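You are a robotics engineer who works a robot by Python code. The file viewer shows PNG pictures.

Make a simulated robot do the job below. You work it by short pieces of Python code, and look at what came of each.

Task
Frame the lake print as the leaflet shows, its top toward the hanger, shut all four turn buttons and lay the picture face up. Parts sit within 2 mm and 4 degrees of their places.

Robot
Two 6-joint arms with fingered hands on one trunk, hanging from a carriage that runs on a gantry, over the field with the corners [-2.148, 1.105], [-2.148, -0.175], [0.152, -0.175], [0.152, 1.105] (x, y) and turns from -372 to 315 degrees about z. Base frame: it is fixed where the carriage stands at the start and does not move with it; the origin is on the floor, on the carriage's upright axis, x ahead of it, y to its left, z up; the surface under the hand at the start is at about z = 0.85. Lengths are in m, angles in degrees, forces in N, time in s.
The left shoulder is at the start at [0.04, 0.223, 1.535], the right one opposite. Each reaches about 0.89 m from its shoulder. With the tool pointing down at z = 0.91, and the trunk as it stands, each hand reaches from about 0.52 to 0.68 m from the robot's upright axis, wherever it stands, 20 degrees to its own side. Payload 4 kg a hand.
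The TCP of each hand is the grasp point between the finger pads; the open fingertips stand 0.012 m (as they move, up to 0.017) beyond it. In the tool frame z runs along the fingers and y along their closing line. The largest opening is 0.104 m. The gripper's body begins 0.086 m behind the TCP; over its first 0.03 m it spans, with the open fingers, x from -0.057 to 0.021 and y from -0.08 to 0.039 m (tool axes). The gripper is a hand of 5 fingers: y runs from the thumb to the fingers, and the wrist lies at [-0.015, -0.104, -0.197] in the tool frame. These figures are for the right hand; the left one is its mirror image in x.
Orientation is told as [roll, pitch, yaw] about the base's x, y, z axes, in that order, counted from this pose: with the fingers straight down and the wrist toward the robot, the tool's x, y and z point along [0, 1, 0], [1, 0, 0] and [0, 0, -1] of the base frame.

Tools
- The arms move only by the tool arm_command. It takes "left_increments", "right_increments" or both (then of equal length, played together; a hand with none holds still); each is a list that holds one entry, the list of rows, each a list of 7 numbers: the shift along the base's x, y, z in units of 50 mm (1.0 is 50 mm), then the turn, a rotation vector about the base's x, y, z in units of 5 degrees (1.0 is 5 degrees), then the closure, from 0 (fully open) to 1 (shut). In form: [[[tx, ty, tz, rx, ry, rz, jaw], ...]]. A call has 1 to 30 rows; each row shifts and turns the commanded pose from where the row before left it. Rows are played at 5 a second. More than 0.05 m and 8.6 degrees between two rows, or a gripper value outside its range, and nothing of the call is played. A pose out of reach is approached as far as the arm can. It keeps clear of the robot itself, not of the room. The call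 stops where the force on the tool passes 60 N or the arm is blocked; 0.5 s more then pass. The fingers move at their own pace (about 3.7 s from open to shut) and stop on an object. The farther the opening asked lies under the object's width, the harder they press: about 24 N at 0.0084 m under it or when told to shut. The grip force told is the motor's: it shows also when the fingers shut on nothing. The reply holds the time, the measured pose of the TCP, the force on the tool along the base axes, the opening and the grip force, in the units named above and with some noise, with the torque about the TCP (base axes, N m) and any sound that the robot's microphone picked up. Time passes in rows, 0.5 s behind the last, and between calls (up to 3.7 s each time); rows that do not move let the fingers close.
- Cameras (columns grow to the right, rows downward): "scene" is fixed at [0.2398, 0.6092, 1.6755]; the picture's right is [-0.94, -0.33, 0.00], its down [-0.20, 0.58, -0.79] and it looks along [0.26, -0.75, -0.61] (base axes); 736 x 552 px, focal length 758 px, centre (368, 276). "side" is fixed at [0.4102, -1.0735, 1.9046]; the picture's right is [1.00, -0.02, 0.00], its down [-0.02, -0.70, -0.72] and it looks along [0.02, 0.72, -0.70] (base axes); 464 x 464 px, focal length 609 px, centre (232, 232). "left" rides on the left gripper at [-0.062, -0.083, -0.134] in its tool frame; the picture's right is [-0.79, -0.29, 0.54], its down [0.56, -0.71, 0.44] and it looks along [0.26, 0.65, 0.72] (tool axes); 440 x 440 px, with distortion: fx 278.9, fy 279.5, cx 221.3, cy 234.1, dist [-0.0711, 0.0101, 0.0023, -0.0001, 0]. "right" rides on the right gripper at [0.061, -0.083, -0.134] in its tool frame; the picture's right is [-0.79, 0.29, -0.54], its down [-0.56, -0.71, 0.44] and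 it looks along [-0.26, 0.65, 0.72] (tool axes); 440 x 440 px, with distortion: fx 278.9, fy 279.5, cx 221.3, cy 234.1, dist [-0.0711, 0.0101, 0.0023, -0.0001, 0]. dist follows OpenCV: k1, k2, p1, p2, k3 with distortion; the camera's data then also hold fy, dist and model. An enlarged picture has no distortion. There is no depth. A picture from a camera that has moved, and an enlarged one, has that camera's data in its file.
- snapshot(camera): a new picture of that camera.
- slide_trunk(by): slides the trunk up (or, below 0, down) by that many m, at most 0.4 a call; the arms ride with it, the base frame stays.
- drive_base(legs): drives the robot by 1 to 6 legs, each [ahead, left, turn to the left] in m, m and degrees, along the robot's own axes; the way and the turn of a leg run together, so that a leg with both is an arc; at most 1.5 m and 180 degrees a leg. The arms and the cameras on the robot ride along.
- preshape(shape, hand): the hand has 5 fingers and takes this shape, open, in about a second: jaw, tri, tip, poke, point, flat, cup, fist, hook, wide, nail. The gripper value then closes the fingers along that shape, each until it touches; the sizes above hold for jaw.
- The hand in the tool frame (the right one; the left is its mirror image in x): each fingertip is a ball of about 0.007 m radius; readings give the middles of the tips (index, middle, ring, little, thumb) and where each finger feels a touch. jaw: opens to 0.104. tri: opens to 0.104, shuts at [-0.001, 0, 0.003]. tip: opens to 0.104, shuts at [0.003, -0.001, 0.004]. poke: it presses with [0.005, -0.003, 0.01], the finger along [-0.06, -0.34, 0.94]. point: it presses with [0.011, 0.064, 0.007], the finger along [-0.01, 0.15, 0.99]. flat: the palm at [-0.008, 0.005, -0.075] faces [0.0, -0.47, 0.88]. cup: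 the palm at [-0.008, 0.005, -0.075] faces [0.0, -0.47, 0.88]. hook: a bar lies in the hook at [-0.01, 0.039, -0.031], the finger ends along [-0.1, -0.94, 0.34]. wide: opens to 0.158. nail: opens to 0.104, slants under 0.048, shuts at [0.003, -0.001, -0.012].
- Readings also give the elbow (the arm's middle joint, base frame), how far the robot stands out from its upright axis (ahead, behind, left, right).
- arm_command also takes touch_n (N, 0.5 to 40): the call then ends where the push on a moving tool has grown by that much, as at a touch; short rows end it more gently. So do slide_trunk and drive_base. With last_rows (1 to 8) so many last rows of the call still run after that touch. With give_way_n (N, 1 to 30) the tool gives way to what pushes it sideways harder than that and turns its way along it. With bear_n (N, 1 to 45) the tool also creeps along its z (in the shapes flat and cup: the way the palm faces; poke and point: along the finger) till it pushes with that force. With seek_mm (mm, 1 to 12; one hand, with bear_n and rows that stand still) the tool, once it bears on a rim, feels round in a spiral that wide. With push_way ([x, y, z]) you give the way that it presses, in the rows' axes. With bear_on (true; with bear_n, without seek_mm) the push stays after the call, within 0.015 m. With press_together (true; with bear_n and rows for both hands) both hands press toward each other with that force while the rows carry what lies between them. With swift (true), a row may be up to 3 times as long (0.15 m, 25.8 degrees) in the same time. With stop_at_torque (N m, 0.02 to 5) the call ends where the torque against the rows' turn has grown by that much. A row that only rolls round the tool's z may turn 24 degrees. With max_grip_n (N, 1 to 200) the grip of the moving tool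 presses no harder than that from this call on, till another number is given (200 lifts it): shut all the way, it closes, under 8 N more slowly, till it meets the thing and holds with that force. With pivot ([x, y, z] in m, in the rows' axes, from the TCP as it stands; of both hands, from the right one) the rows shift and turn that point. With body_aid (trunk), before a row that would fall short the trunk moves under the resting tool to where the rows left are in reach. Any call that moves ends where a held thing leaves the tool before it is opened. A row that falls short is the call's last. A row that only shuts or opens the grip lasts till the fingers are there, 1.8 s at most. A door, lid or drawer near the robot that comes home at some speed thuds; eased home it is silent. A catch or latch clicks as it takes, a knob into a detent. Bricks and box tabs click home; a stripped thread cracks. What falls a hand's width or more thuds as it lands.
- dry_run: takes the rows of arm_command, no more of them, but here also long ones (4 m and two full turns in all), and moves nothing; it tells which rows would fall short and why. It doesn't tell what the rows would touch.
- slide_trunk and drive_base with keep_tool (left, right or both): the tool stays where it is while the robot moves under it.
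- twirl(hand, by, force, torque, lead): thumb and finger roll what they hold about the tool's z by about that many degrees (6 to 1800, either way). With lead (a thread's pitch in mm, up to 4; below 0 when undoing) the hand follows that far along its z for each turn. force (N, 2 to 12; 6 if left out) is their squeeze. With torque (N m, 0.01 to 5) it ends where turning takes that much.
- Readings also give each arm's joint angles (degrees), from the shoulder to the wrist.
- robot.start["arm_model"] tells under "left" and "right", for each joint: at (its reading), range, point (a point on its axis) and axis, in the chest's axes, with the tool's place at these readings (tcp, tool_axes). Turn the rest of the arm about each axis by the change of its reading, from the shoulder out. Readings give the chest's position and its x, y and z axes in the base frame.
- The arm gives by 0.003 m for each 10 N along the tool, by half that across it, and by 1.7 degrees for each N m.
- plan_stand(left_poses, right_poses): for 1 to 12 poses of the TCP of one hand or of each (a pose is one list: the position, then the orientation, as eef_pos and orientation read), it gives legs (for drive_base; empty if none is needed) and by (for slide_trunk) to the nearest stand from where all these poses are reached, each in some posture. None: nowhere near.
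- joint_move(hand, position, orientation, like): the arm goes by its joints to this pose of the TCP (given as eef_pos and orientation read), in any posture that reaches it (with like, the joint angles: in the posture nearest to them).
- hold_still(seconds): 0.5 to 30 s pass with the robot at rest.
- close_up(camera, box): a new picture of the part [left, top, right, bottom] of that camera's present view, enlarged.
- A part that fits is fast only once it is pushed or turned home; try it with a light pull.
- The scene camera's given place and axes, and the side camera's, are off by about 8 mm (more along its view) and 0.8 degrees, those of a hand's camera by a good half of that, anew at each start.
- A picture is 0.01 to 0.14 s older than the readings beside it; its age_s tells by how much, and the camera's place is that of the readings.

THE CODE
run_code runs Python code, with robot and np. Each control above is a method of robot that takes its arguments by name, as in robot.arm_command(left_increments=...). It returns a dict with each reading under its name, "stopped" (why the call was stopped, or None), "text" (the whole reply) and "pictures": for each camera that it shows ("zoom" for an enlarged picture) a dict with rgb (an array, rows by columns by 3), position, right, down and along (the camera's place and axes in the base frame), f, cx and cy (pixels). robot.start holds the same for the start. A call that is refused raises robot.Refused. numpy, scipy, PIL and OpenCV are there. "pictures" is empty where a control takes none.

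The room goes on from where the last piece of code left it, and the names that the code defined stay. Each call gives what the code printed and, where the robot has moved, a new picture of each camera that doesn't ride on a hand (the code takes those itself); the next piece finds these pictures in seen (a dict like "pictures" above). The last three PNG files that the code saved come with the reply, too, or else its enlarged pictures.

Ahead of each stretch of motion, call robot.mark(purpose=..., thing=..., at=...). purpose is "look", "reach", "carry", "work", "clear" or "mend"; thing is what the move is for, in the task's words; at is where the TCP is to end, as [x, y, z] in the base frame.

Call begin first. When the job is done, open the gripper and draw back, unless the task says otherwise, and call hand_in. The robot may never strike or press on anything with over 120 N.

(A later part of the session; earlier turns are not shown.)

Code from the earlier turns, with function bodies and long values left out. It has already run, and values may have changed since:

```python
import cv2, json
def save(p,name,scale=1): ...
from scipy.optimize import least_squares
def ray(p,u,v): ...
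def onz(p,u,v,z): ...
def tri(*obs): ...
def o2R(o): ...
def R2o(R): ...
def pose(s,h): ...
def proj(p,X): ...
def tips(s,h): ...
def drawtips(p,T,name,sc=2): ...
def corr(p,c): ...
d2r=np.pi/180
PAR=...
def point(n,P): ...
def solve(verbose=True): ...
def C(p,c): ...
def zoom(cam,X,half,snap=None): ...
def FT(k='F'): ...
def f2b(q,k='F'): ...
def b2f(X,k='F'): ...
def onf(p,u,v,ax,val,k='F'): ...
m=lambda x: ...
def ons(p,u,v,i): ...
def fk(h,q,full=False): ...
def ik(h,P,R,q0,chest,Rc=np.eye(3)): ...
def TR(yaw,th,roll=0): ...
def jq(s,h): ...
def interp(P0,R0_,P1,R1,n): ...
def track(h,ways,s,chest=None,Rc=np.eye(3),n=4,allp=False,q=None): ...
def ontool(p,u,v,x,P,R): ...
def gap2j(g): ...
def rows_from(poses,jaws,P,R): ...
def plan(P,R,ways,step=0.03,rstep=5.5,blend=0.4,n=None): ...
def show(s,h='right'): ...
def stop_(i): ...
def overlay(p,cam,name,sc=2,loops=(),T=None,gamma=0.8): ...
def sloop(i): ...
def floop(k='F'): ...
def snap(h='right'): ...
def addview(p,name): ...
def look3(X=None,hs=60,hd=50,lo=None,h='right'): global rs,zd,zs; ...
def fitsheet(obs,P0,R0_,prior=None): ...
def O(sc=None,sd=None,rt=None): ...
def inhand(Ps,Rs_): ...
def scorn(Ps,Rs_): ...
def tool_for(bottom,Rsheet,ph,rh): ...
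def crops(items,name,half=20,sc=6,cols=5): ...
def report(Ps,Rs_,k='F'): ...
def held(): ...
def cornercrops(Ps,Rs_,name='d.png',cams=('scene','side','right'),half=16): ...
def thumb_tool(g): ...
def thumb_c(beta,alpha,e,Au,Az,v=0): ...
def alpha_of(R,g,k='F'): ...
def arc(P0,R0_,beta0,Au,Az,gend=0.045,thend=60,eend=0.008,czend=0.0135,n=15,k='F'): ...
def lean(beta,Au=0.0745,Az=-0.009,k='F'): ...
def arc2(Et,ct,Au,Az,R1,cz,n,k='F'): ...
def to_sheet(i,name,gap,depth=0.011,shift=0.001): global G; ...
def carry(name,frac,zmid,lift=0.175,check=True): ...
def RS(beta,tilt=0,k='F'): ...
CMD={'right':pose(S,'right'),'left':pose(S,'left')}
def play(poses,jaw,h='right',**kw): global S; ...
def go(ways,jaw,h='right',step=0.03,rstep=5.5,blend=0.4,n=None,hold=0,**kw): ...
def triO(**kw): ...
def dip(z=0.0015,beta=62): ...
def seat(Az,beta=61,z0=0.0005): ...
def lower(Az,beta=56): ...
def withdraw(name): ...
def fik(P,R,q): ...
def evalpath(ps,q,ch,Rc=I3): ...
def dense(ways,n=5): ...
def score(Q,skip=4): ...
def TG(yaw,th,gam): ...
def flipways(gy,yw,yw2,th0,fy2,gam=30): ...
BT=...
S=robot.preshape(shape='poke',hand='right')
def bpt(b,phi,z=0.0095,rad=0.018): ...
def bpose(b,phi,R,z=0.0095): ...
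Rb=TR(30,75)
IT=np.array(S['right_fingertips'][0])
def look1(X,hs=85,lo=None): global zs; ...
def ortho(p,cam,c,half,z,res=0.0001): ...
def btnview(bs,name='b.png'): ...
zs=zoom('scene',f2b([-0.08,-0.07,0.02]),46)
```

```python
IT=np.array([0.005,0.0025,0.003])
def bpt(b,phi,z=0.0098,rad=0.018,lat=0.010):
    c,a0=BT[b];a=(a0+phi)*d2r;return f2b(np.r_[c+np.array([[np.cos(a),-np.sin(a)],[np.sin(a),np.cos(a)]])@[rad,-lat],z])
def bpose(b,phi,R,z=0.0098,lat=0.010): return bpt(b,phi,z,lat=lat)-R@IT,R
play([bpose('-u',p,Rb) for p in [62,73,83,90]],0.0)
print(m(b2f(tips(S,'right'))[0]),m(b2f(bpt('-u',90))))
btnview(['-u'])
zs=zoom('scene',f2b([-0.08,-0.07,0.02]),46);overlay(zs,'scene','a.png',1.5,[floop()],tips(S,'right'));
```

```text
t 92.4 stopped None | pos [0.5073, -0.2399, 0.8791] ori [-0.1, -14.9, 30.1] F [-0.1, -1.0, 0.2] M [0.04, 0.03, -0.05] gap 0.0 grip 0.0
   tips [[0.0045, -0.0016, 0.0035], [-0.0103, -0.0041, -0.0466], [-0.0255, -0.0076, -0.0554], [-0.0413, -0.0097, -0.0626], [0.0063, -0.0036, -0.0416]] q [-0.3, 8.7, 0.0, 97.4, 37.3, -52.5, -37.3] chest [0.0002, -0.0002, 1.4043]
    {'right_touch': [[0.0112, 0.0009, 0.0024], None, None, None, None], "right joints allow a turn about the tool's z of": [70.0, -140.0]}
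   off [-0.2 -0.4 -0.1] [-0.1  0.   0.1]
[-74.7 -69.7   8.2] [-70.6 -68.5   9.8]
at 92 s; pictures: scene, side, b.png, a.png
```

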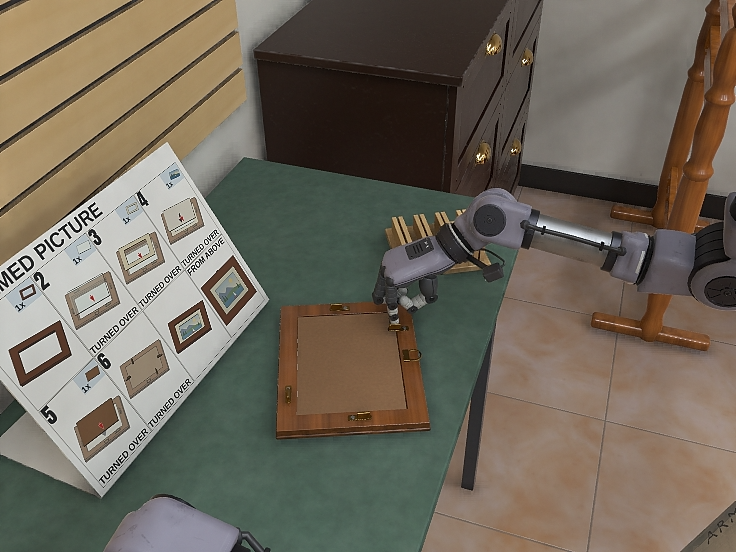

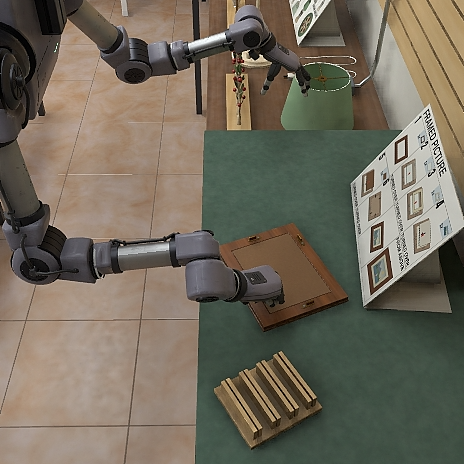

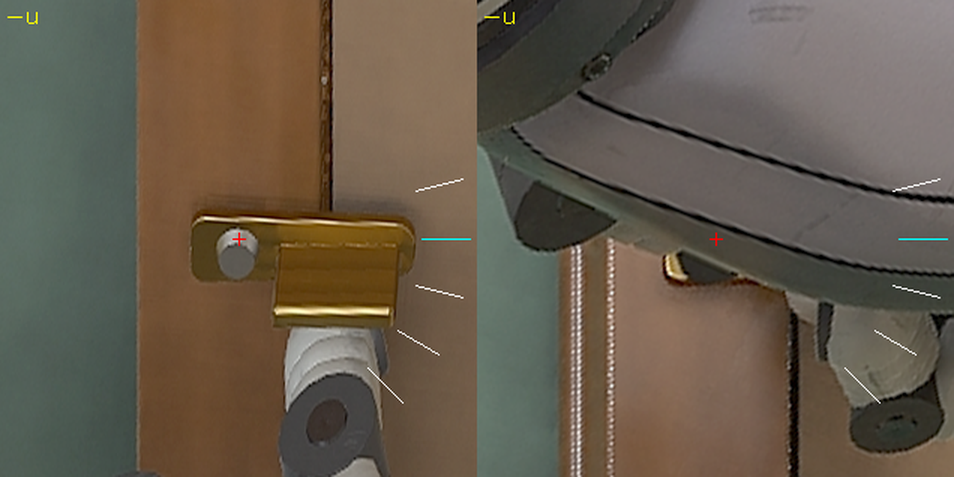

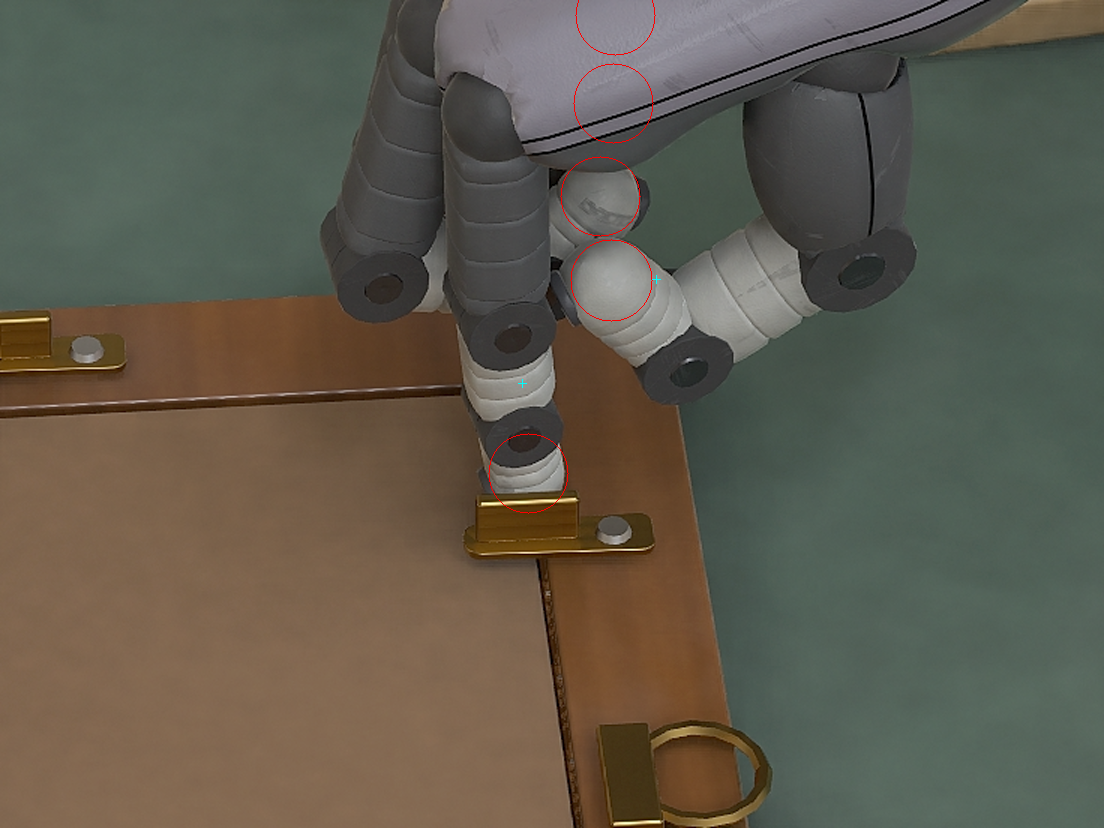

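```python
IT=np.array([0.005,0.001,0.003])
def turn(prev,b,R0_,R1,name,end=89,lat=0.0095):
    robot.mark(purpose='reach',thing=name,at=list(bpose(b,-14,R1)[0]))
    go([bpose(prev,78,R0_,0.028),bpose(b,-16,R1,0.028),bpose(b,-14,R1,0.0102)],0.0,step=0.022,blend=0.25)
    robot.mark(purpose='work',thing=name,at=list(bpose(b,end,R1)[0]))
    play([bpose(b,p,R1,lat=lat) for p in [-6,6,19,32,45,58,70,81,end]],0.0)
    print(m(b2f(tips(S,'right'))[0]),m(b2f(bpt(b,90))))
    btnview([prev,b]);look1(f2b([0,0,0]))
turn('-u','-v',Rb,Rb,'right turn button')
```

```text
t 94.7 stopped None | pos [0.6117, -0.2602, 0.8778] ori [-0.1, -14.9, 30.1] F [0.2, 0.8, 0.3] M [-0.01, 0.02, -0.05] gap 0.0 grip 0.1
   tips [[0.0061, 0.0006, 0.0032], [-0.0103, -0.0041, -0.0466], [-0.0255, -0.0076, -0.0554], [-0.0413, -0.0097, -0.0626], [0.0063, -0.0036, -0.0416]] q [19.0, 9.2, 0.0, 73.4, 42.0, -50.5, -44.3] chest [0.0002, 0.0, 1.4043]
    {"right joints allow a turn about the tool's z of": [150.0, -60.0]}
   off [ 0.6  0.2 -2.2] [-0.1  0.   0.1]
t 97.0 stopped None | pos [0.5953, -0.2321, 0.8801] ori [-0.1, -14.9, 30.1] F [0.4, -0.8, 0.8] M [-0.02, 0.0, -0.02] gap 0.0 grip 0.0
   tips [[0.0053, 0.0001, 0.0024], [-0.0103, -0.0041, -0.0466], [-0.0255, -0.0076, -0.0554], [-0.0413, -0.0097, -0.0626], [0.0063, -0.0036, -0.0416]] q [15.1, 6.0, 0.0, 79.2, 37.1, -51.3, -41.3] chest [0.0002, 0.0, 1.4043]
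    {'right_touch': [[0.0075, -0.0056, 0.0009], None, None, None, None], "right joints allow a turn about the tool's z of": [170.0, -80.0]}
   off [1.5 1.  0.5] [-0.1  0.   0.1]
[ 10.6 -96.   10.7] [ 10.  -96.4   9.8]
at 97 s; pictures: scene, side, b.png, a.png
```

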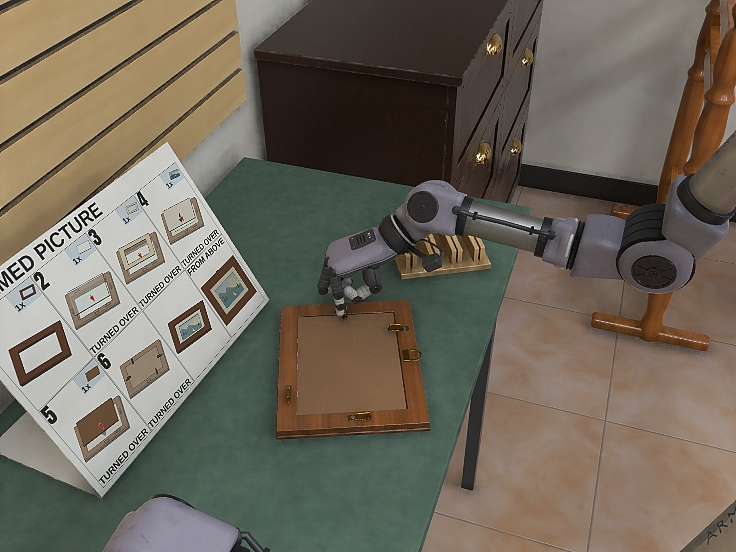

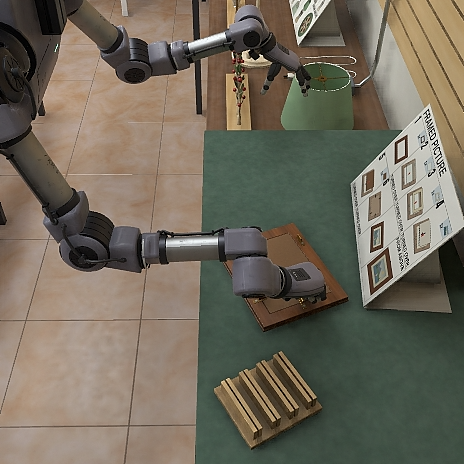

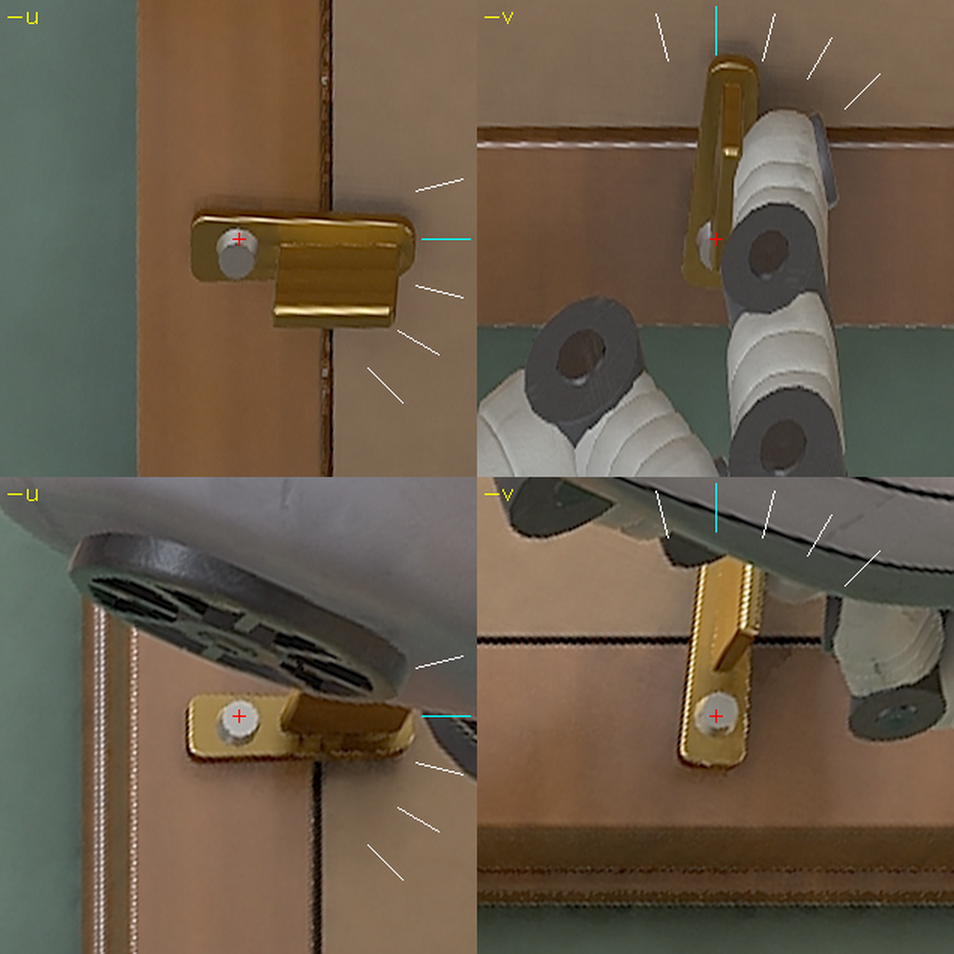

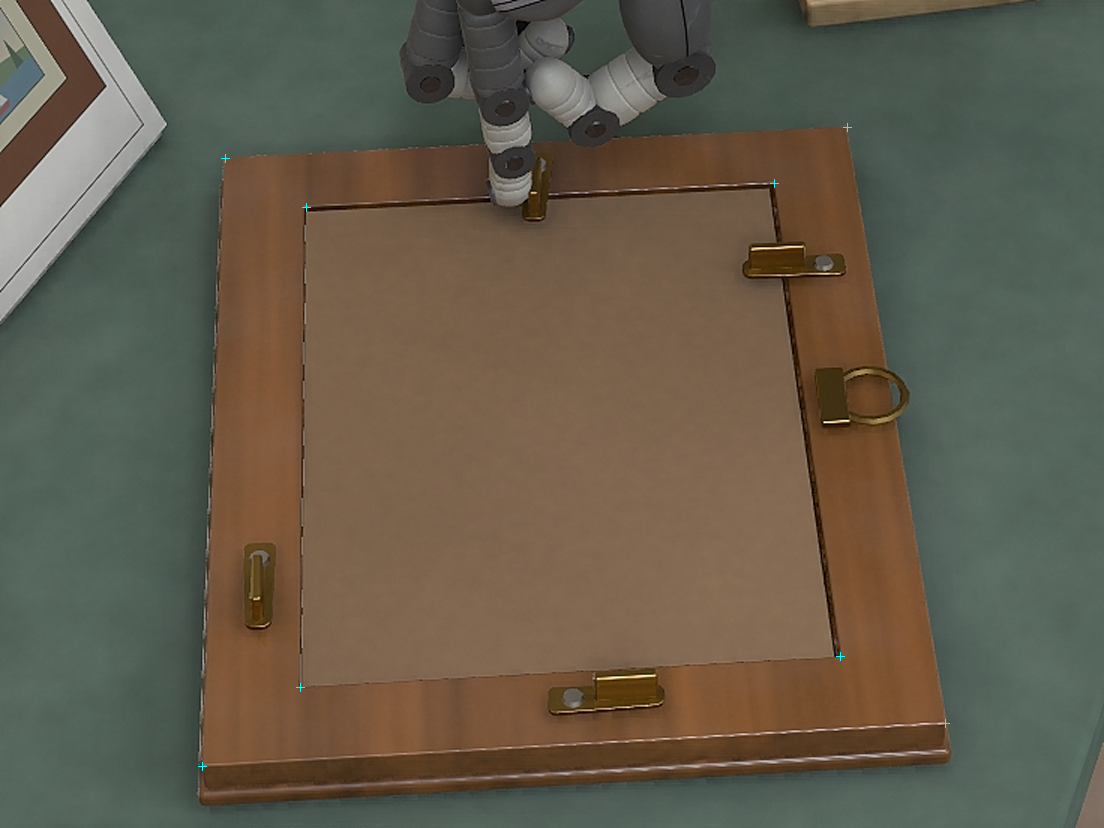

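```python
def nudge(b,deg):
    P,R=CMD['right'];d=bpt(b,90)-bpt(b,90-deg)
    play([(P+d,R)],0.0);btnview([b])
nudge('-v',5.5)
```

```text
t 97.7 stopped None | pos [0.5936, -0.2337, 0.8799] ori [-0.1, -14.9, 30.1] F [0.3, -0.5, -0.2] M [0.03, 0.01, 0.02] gap 0.0 grip 0.1
   tips [[0.0059, 0.0008, 0.0026], [-0.0103, -0.0041, -0.0466], [-0.0255, -0.0076, -0.0554], [-0.0413, -0.0097, -0.0626], [0.0063, -0.0036, -0.0416]] q [14.8, 6.1, 0.0, 79.7, 37.2, -51.4, -41.3] chest [0.0002, 0.0, 1.4043]
    {'right_touch': [[0.0071, -0.0051, 0.0026], None, None, None, None], "right joints allow a turn about the tool's z of": [80.0, -80.0]}
   off [ 1.4 -1.1  0.2] [-0.1  0.   0.1]
at 98 s; pictures: scene, side, b.png
```

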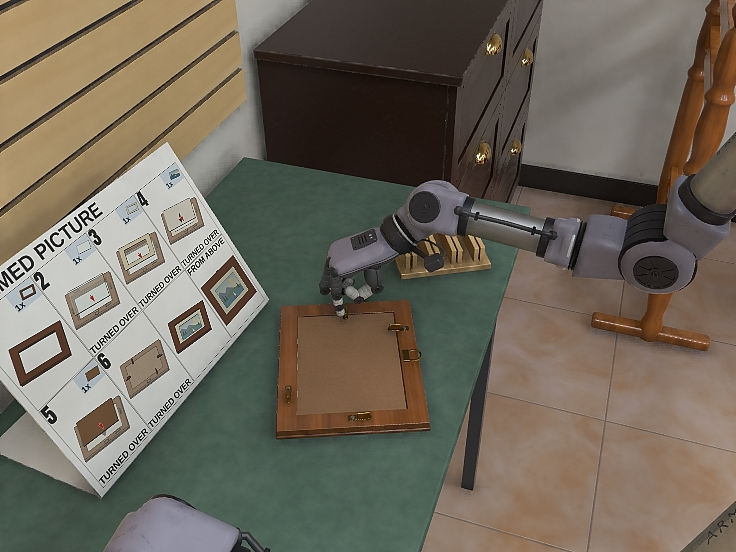

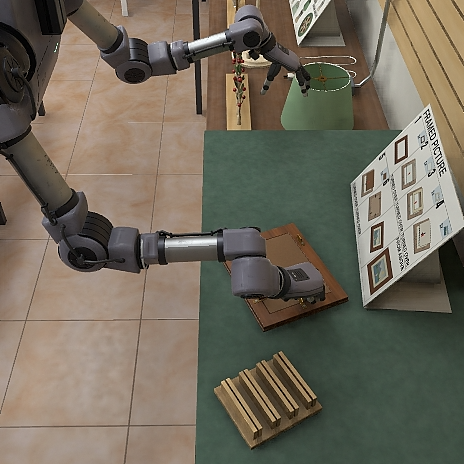

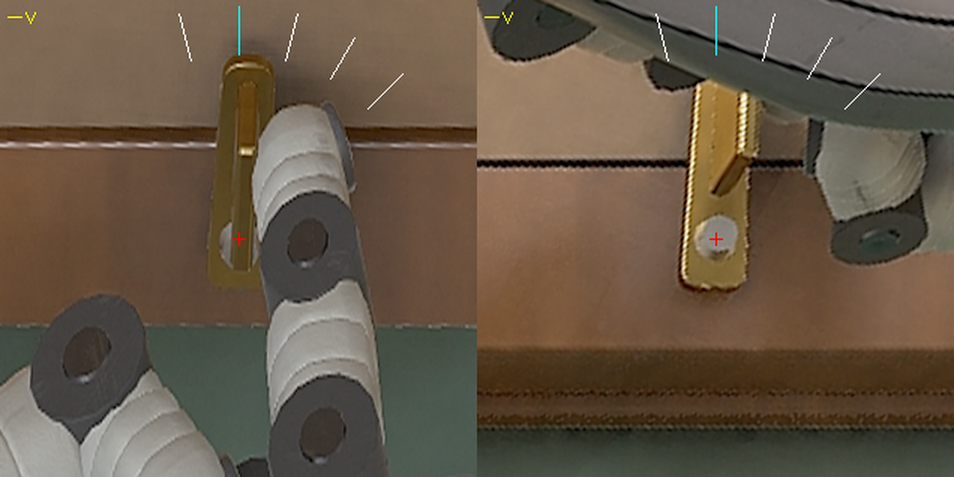

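```python
P,R=CMD['right'];play([(P+FT()[1]@[-0.0011,0,0],R)],0.0)
Rb2=TR(56,75)
turn('-v','+v',Rb,Rb2,'left turn button',end=88,lat=0.010)
```

```text
t 98.4 stopped None | pos [0.591, -0.2309, 0.8811] ori [-0.1, -14.9, 30.1] F [1.9, 0.5, 0.0] M [0.01, -0.02, 0.0] gap 0.0 grip 0.0
   tips [[0.0045, 0.0003, 0.0036], [-0.0103, -0.0041, -0.0466], [-0.0255, -0.0076, -0.0554], [-0.0413, -0.0097, -0.0626], [0.0063, -0.0036, -0.0416]] q [14.4, 6.0, 0.0, 80.3, 37.0, -51.5, -41.1] chest [0.0003, 0.0, 1.4043]
    {'right_touch': [[0.0061, -0.0063, 0.0009], None, None, None, None], "right joints allow a turn about the tool's z of": [80.0, -80.0]}
   off [-0.5  2.4  1.4] [-0.1  0.   0. ]
t 101.0 stopped None | pos [0.5072, -0.0747, 0.8987] ori [-0.3, -14.8, 50.9] F [-0.4, 0.7, -0.4] M [-0.02, -0.03, -0.05] gap 0.0 grip 0.0
   tips [[0.0045, 0.0003, 0.0036], [-0.0103, -0.0041, -0.0466], [-0.0255, -0.0076, -0.0554], [-0.0413, -0.0097, -0.0626], [0.0063, -0.0036, -0.0416]] q [6.2, -11.6, 0.0, 95.1, 29.6, -68.9, -55.8] chest [0.0003, -0.0002, 1.4043]
    {'right hand out of reach, approached as far as the arm can': "row 12 (row 12: the arm would meet the robot's body; short by 0.021 m and 2.0 degrees)", "right joints allow a turn about the tool's z of": [0.0, -130.0]}
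   off [ 22.2 -39.9  18.7] [-0.3 -0.1 -5.2]
t 101.3 stopped None | pos [0.5072, -0.0745, 0.8986] ori [-0.3, -14.8, 50.8] F [0.2, -0.2, 0.6] M [-0.02, 0.03, 0.03] gap 0.0 grip 0.1
   tips [[0.0045, 0.0003, 0.0036], [-0.0103, -0.0041, -0.0466], [-0.0255, -0.0076, -0.0554], [-0.0413, -0.0097, -0.0626], [0.0063, -0.0036, -0.0416]] q [6.3, -11.5, 0.0, 95.1, 29.6, -69.0, -55.8] chest [0.0002, 0.0, 1.4043]
    {'right hand out of reach, approached as far as the arm can': "row 1 (row 1: the arm would meet the robot's body; short by 0.011 m and 1.0 degrees)", "right joints allow a turn about the tool's z of": [0.0, -130.0]}
   off [  5.7 -12.2  19. ] [-0.3 -0.1 -5.3]
[-9.9 82.6 28.1] [-10.   96.4   9.8]
at 101 s; pictures: scene, side, b.png, a.png
```

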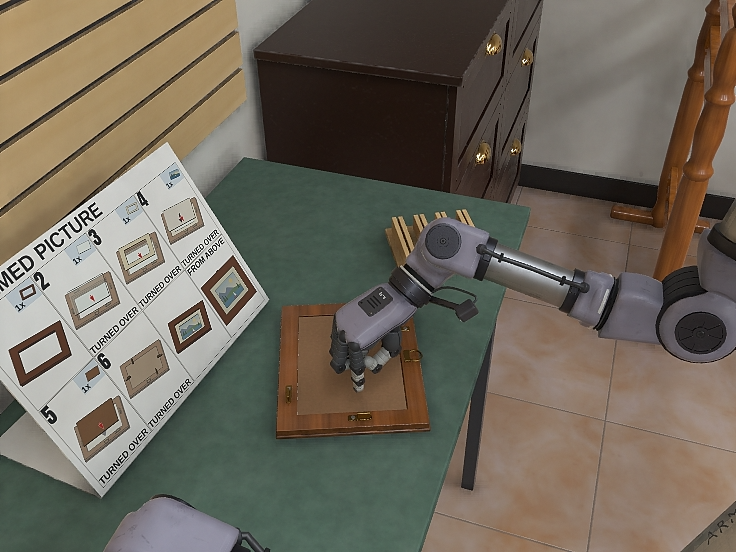

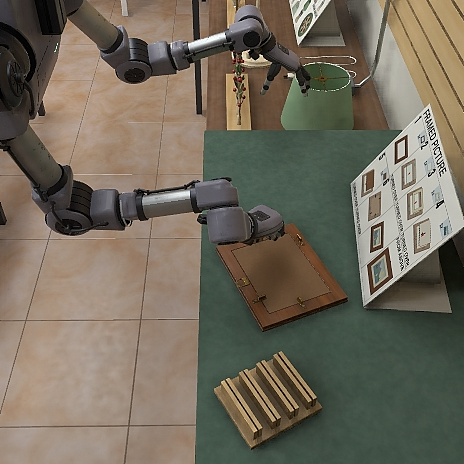

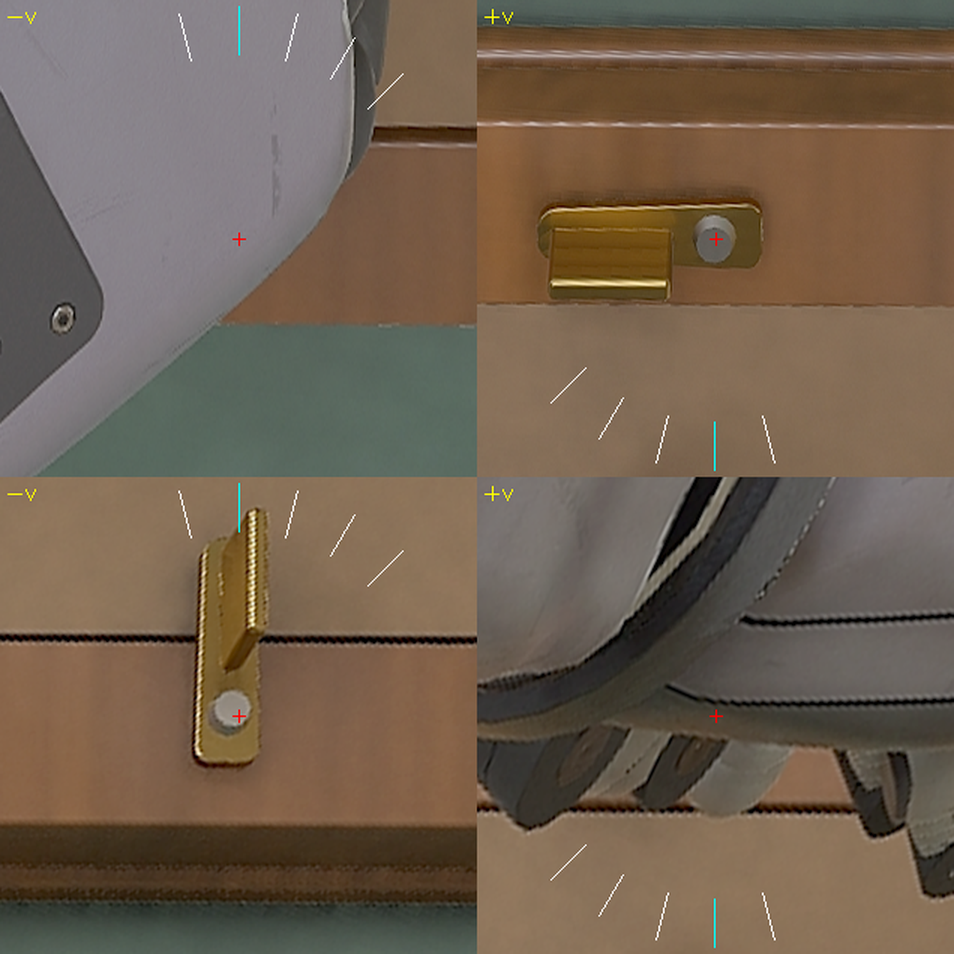

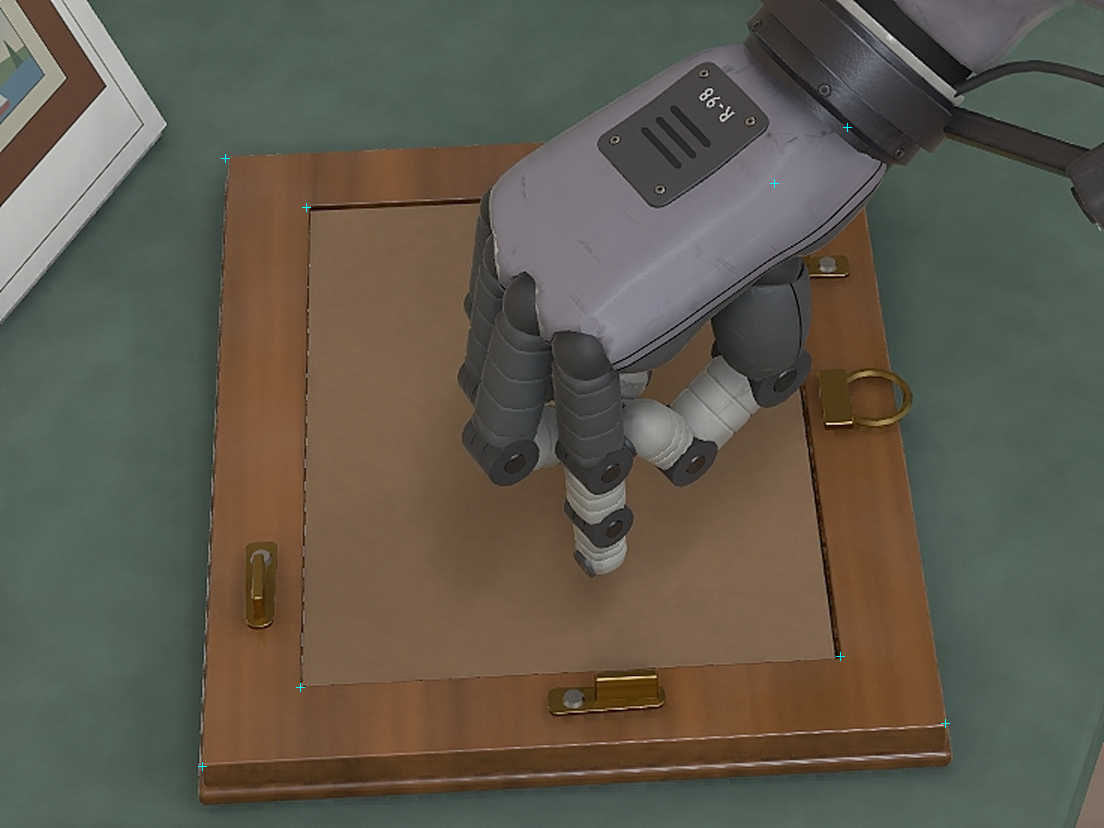

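```python
print(S['text'][-600:])
CMD['right']=pose(S,'right')
def dry(ps,jaw=0.0):
    t=robot.dry_run(right_increments=[rows_from(ps,[jaw]*len(ps),*CMD['right'])])['text'];return t.split('\nright fingertips')[0]
def fitframe(obs):
    qs=[C(p,c) for n,c,p,u,v in obs]
    def f(x):
        P=dict(PAR);P['F']=x;return np.ravel([proj(q,point(n,P))[0]-[u,v] for q,(n,c,p,u,v) in zip(qs,obs)])
    r=least_squares(f,PAR['F'],x_scale=0.01);print('frame',r.x[:2],r.x[2]/d2r,'moved',m(r.x[:2]-PAR['F'][:2]),'res',np.round(r.fun,1));PAR['F']=r.x
fitframe(O({'Fo+-':(229,157),'Fi+-':(310,206),'Fi++':(301,686),'Fo++':(202,765),'Fi-+':(841,658),'Fo-+':(947,725)}))
for yw in (56,75,90,105):
    for th in (75,62):
        R1=TR(yw,th);ps=[bpose('+v',-16,R1,0.028)]+[bpose('+v',p,R1) for p in (-14,30,60,90)]
        Q=evalpath(dense([CMD['right']]+ps,3),jq(S,'right'),np.array(S['chest position']))
        print(yw,th,np.round(Q[6]),dry(ps)[:200])
for yw in (56,75):
    R1=TR(yw,72);ps=[bpose('+u',-16,R1,0.028)]+[bpose('+u',p,R1) for p in (-14,30,60,90)];print('+u',yw,dry(ps)[:200])
```

```text
[-0.0413, -0.0097, -0.0626], [0.0063, -0.0036, -0.0416]]
right_joint angles: [6.3, -11.5, 0.0, 95.1, 29.6, -69.0, -55.8]
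right_elbow: [0.1082, -0.152, 1.0713]
right hand out of reach, approached as far as the arm can: row 1 (row 1: the arm would meet the robot's body; short by 0.011 m and 1.0 degrees)
right joints allow a turn about the tool's z of: [0.0, -130.0]
trunk travel left (down, up): [-0.578, 0.222]
robot x, y, heading: [0.0002, -0.0025, -0.1]
stands out: [0.669, 0.094, 0.487, 0.288]
chest position: [0.0002, 0.0, 1.4043]
chest axes: [[1.0, 0.0, 0.0], [0.0, 1.0, 0.0], [0.0, 0.0, 1.0]]
frame [ 0.5451 -0.1431] 22.760222762423968 moved [-0.8 -0.2] res [ 0.4  0.2 -0.2  0.4  0.   0.1  0.4 -0.2 -0.1 -0.2 -0.5 -0.1]
56 75 [  5. -16.  93.  29. -69. -62.] right hand would fall short: row 1 (row 1: the arm would meet the robot's body; short by 0.046 m and 5.0 degrees; another posture of the arm reaches the last pose; with body_aid the robot looks for a 
56 62 [  2.  -9.  92.  49. -62. -70.] every row is in reach
75 75 [ 13. -11.  84.  39. -82. -74.] right hand would fall short: row 1 (row 1: the arm would meet the robot's body; short by 0.013 m and 7.0 degrees; another posture of the arm reaches the last pose; with body_aid the robot looks for a 
75 62 [ 12.  -5.  81.  59. -77. -81.] every row is in reach
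90 75 [ 20. -10.  74.  43. -91. -85.] every row is in reach
90 62 [ 21.  -4.  68.  62. -88. -90.] every row is in reach
105 75 [ 29. -10.  61.  43. -98. -96.] every row is in reach
105 62 [  34.   -5.   48.   59.  -97. -103.] every row is in reach
+u 56 every row is in reach
+u 75 every row is in reach
at 101 s; pictures: scene, side
```

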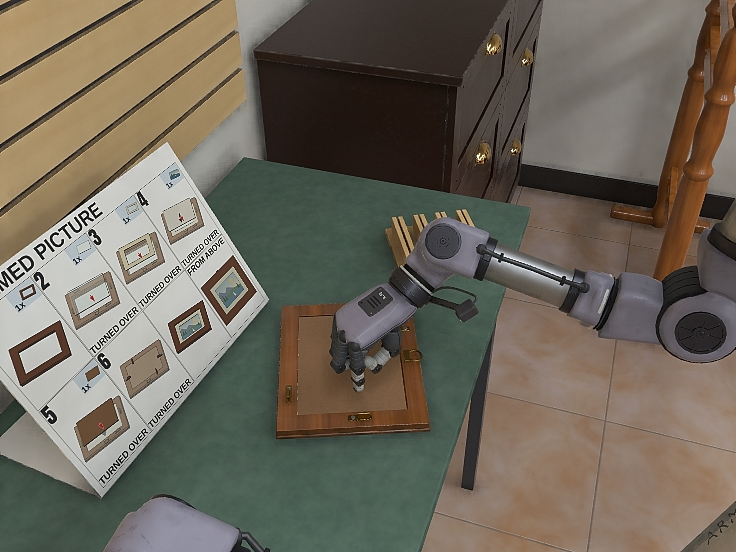

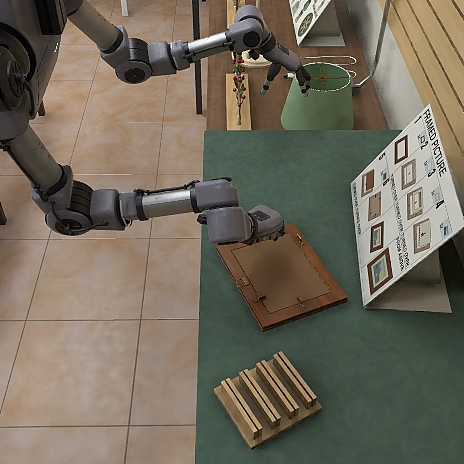

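```python
_play=play
def play(poses,jaw,h='right',**kw):
    t=dry(poses,jaw[-1] if hasattr(jaw,'__len__') else jaw)
    assert t.startswith('every row is in reach'),t
    s=_play(poses,jaw,h,**kw)
    if any('out of reach' in k for k in s):
        CMD[h]=pose(S,h);raise RuntimeError('fell short')
    return s
Rb2=TR(62,63)
robot.mark(purpose='reach',thing='left turn button',at=list(bpose('+v',-14,Rb2)[0]))
go([bpose('+v',-18,Rb2,0.027),bpose('+v',-16,Rb2,0.012)],0.0,step=0.016,blend=0.25)
print(m(b2f(tips(S,'right'))[0]),m(b2f(bpt('+v',-16))))
```

```text
t 102.9 stopped None | pos [0.4856, -0.033, 0.8816] ori [0.2, -27.1, 62.2] F [-0.1, 0.8, -0.7] M [0.02, -0.03, -0.03] gap 0.0 grip 0.0
   tips [[0.0045, 0.0003, 0.0036], [-0.0103, -0.0041, -0.0466], [-0.0255, -0.0076, -0.0554], [-0.0413, -0.0097, -0.0626], [0.0063, -0.0036, -0.0416]] q [4.8, -8.0, 0.0, 90.0, 51.4, -67.6, -72.3] chest [0.0002, 0.0, 1.4043]
    {"right joints allow a turn about the tool's z of": [10.0, -100.0]}
   off [0.4 1.1 0.3] [0.2 0.1 0.3]
[-13.7 129.2  11.4] [-14.5 129.    9.8]
at 103 s; pictures: scene, side
```

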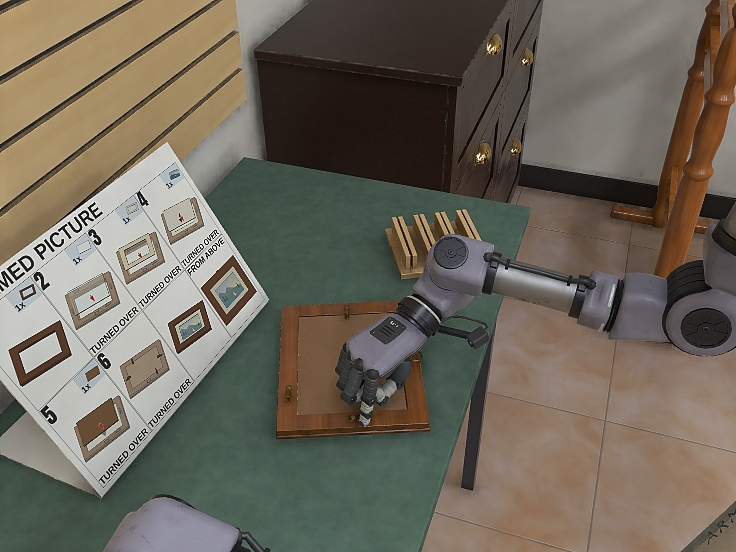

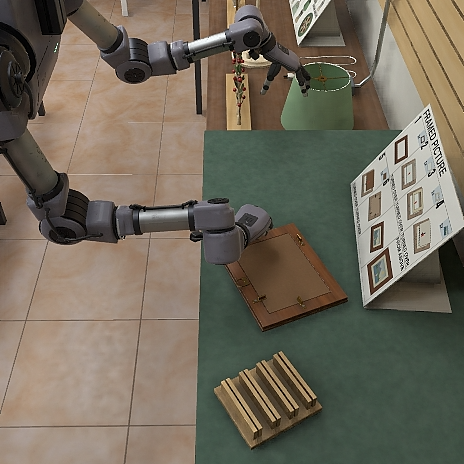

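```python
robot.mark(purpose='work',thing='left turn button',at=list(bpose('+v',91,Rb2)[0]))
play([bpose('+v',p,Rb2,lat=0.0095) for p in [-7,6,19,32,45,58,71,83,92]],0.0)
btnview(['-v','+v']);look1(f2b([0,0,0]))
```

```text
t 105.0 stopped None | pos [0.5035, -0.0621, 0.8792] ori [0.3, -27.0, 62.0] F [-0.4, 0.3, 0.6] M [0.02, -0.03, 0.01] gap 0.0 grip 0.1
   tips [[0.005, -0.0017, 0.0032], [-0.0103, -0.0041, -0.0466], [-0.0255, -0.0076, -0.0554], [-0.0413, -0.0097, -0.0626], [0.0063, -0.0036, -0.0416]] q [7.8, -3.5, 0.0, 86.5, 56.0, -67.2, -72.6] chest [0.0002, 0.0, 1.4043]
    {'right_touch': [[0.0023, 0.0054, 0.0049], None, None, None, None], "right joints allow a turn about the tool's z of": [30.0, -110.0]}
   off [0.3 0.2 0.1] [0.1 0.2 0.1]
at 105 s; pictures: scene, side, b.png, a.png
```

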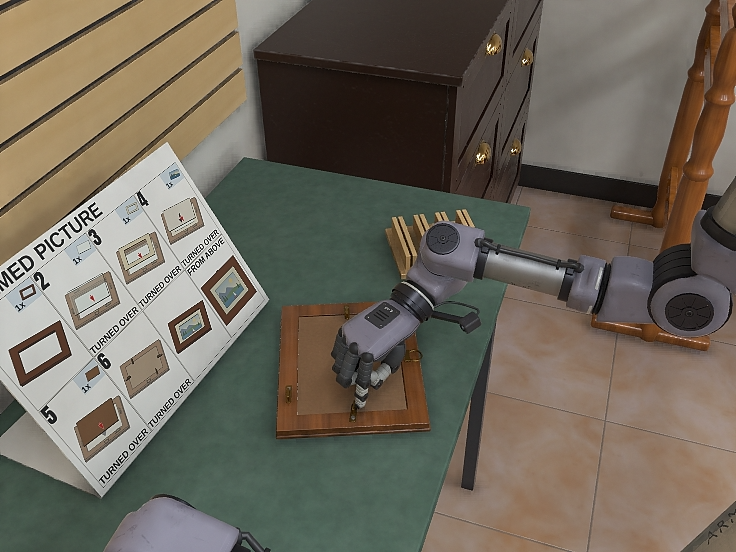

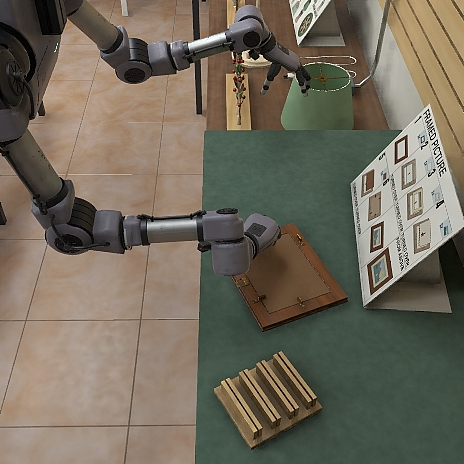

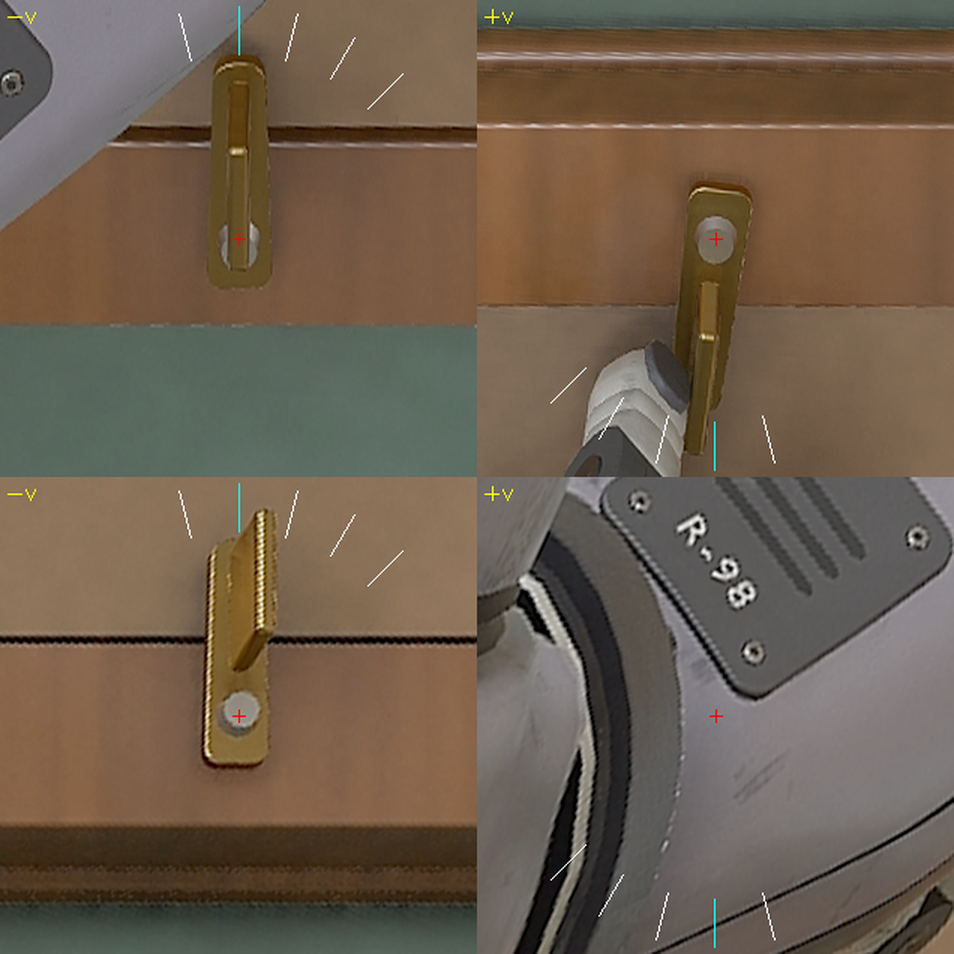

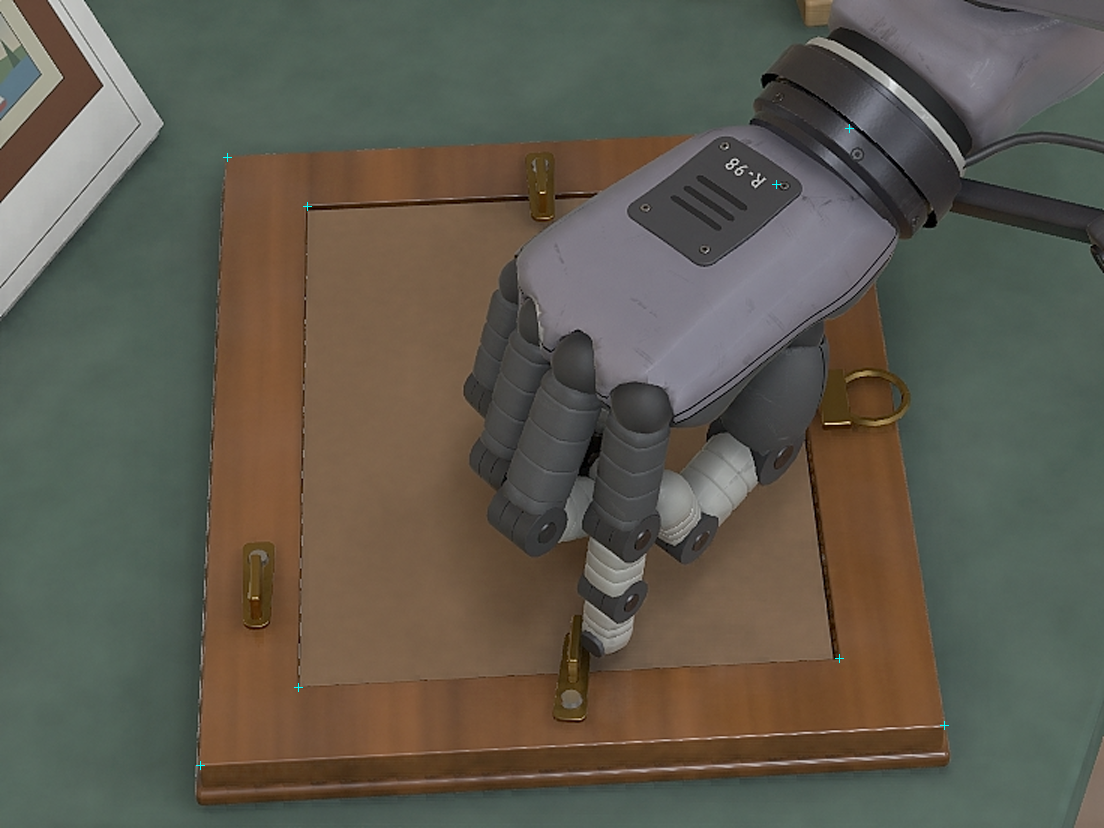

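```python
P,R=CMD['right'];play([(P+FT()[1]@[0.003,0,0],R)],0.0)
Rb3=TR(54,70)
turn('+v','+u',Rb2,Rb3,'far turn button',end=96,lat=0.009)
```

```text
t 105.8 stopped None | pos [0.5056, -0.0612, 0.878] ori [0.2, -27.0, 62.0] F [-1.4, -0.4, -0.7] M [-0.01, -0.01, 0.02] gap 0.0 grip 0.1
   tips [[0.005, -0.0017, 0.0032], [-0.0103, -0.0041, -0.0466], [-0.0255, -0.0076, -0.0554], [-0.0413, -0.0097, -0.0626], [0.0063, -0.0036, -0.0416]] q [8.3, -3.6, 0.0, 85.8, 55.9, -67.0, -72.8] chest [0.0, -0.0001, 1.4043]
    {'right_touch': [[0.0018, 0.0048, 0.0039], None, None, None, None], "right joints allow a turn about the tool's z of": [30.0, -110.0]}
   off [-0.4 -0.1 -1.2] [0.1 0.1 0.1]
t 108.3 stopped None | pos [0.6149, -0.0442, 0.8807] ori [-0.1, -19.9, 54.1] F [0.1, -0.2, 1.2] M [0.01, 0.01, 0.0] gap 0.0 grip 0.1
   tips [[0.0051, 0.0008, 0.0034], [-0.0103, -0.0041, -0.0466], [-0.0255, -0.0076, -0.0554], [-0.0413, -0.0097, -0.0626], [0.0063, -0.0036, -0.0416]] q [26.8, -8.5, 0.0, 61.8, 42.6, -56.6, -66.5] chest [0.0001, 0.0, 1.4043]
    {"right joints allow a turn about the tool's z of": [10.0, -30.0]}
   off [-0.5 -1.4  0.9] [-0.1 -0.   0.1]
t 110.5 stopped None | pos [0.5869, -0.062, 0.8796] ori [-0.1, -20.0, 54.0] F [-0.6, 0.3, -0.5] M [-0.02, -0.03, 0.02] gap 0.0 grip 0.1
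   tips [[0.0046, -0.0014, 0.0017], [-0.0103, -0.0041, -0.0466], [-0.0255, -0.0076, -0.0554], [-0.0413, -0.0097, -0.0626], [0.0063, -0.0036, -0.0416]] q [20.8, -7.1, 0.0, 71.0, 42.8, -59.8, -65.0] chest [0.0002, 0.0001, 1.4043]
    {'right_touch': [[-0.0001, -0.0049, -0.0002], None, None, None, None], "right joints allow a turn about the tool's z of": [10.0, -50.0]}
   off [-1.3  0.9  0.2] [-0.1 -0.1 -0. ]
[66.9 62.2 10.4] [70.6 65.5  9.8]
at 110 s; pictures: scene, side, b.png, a.png
```

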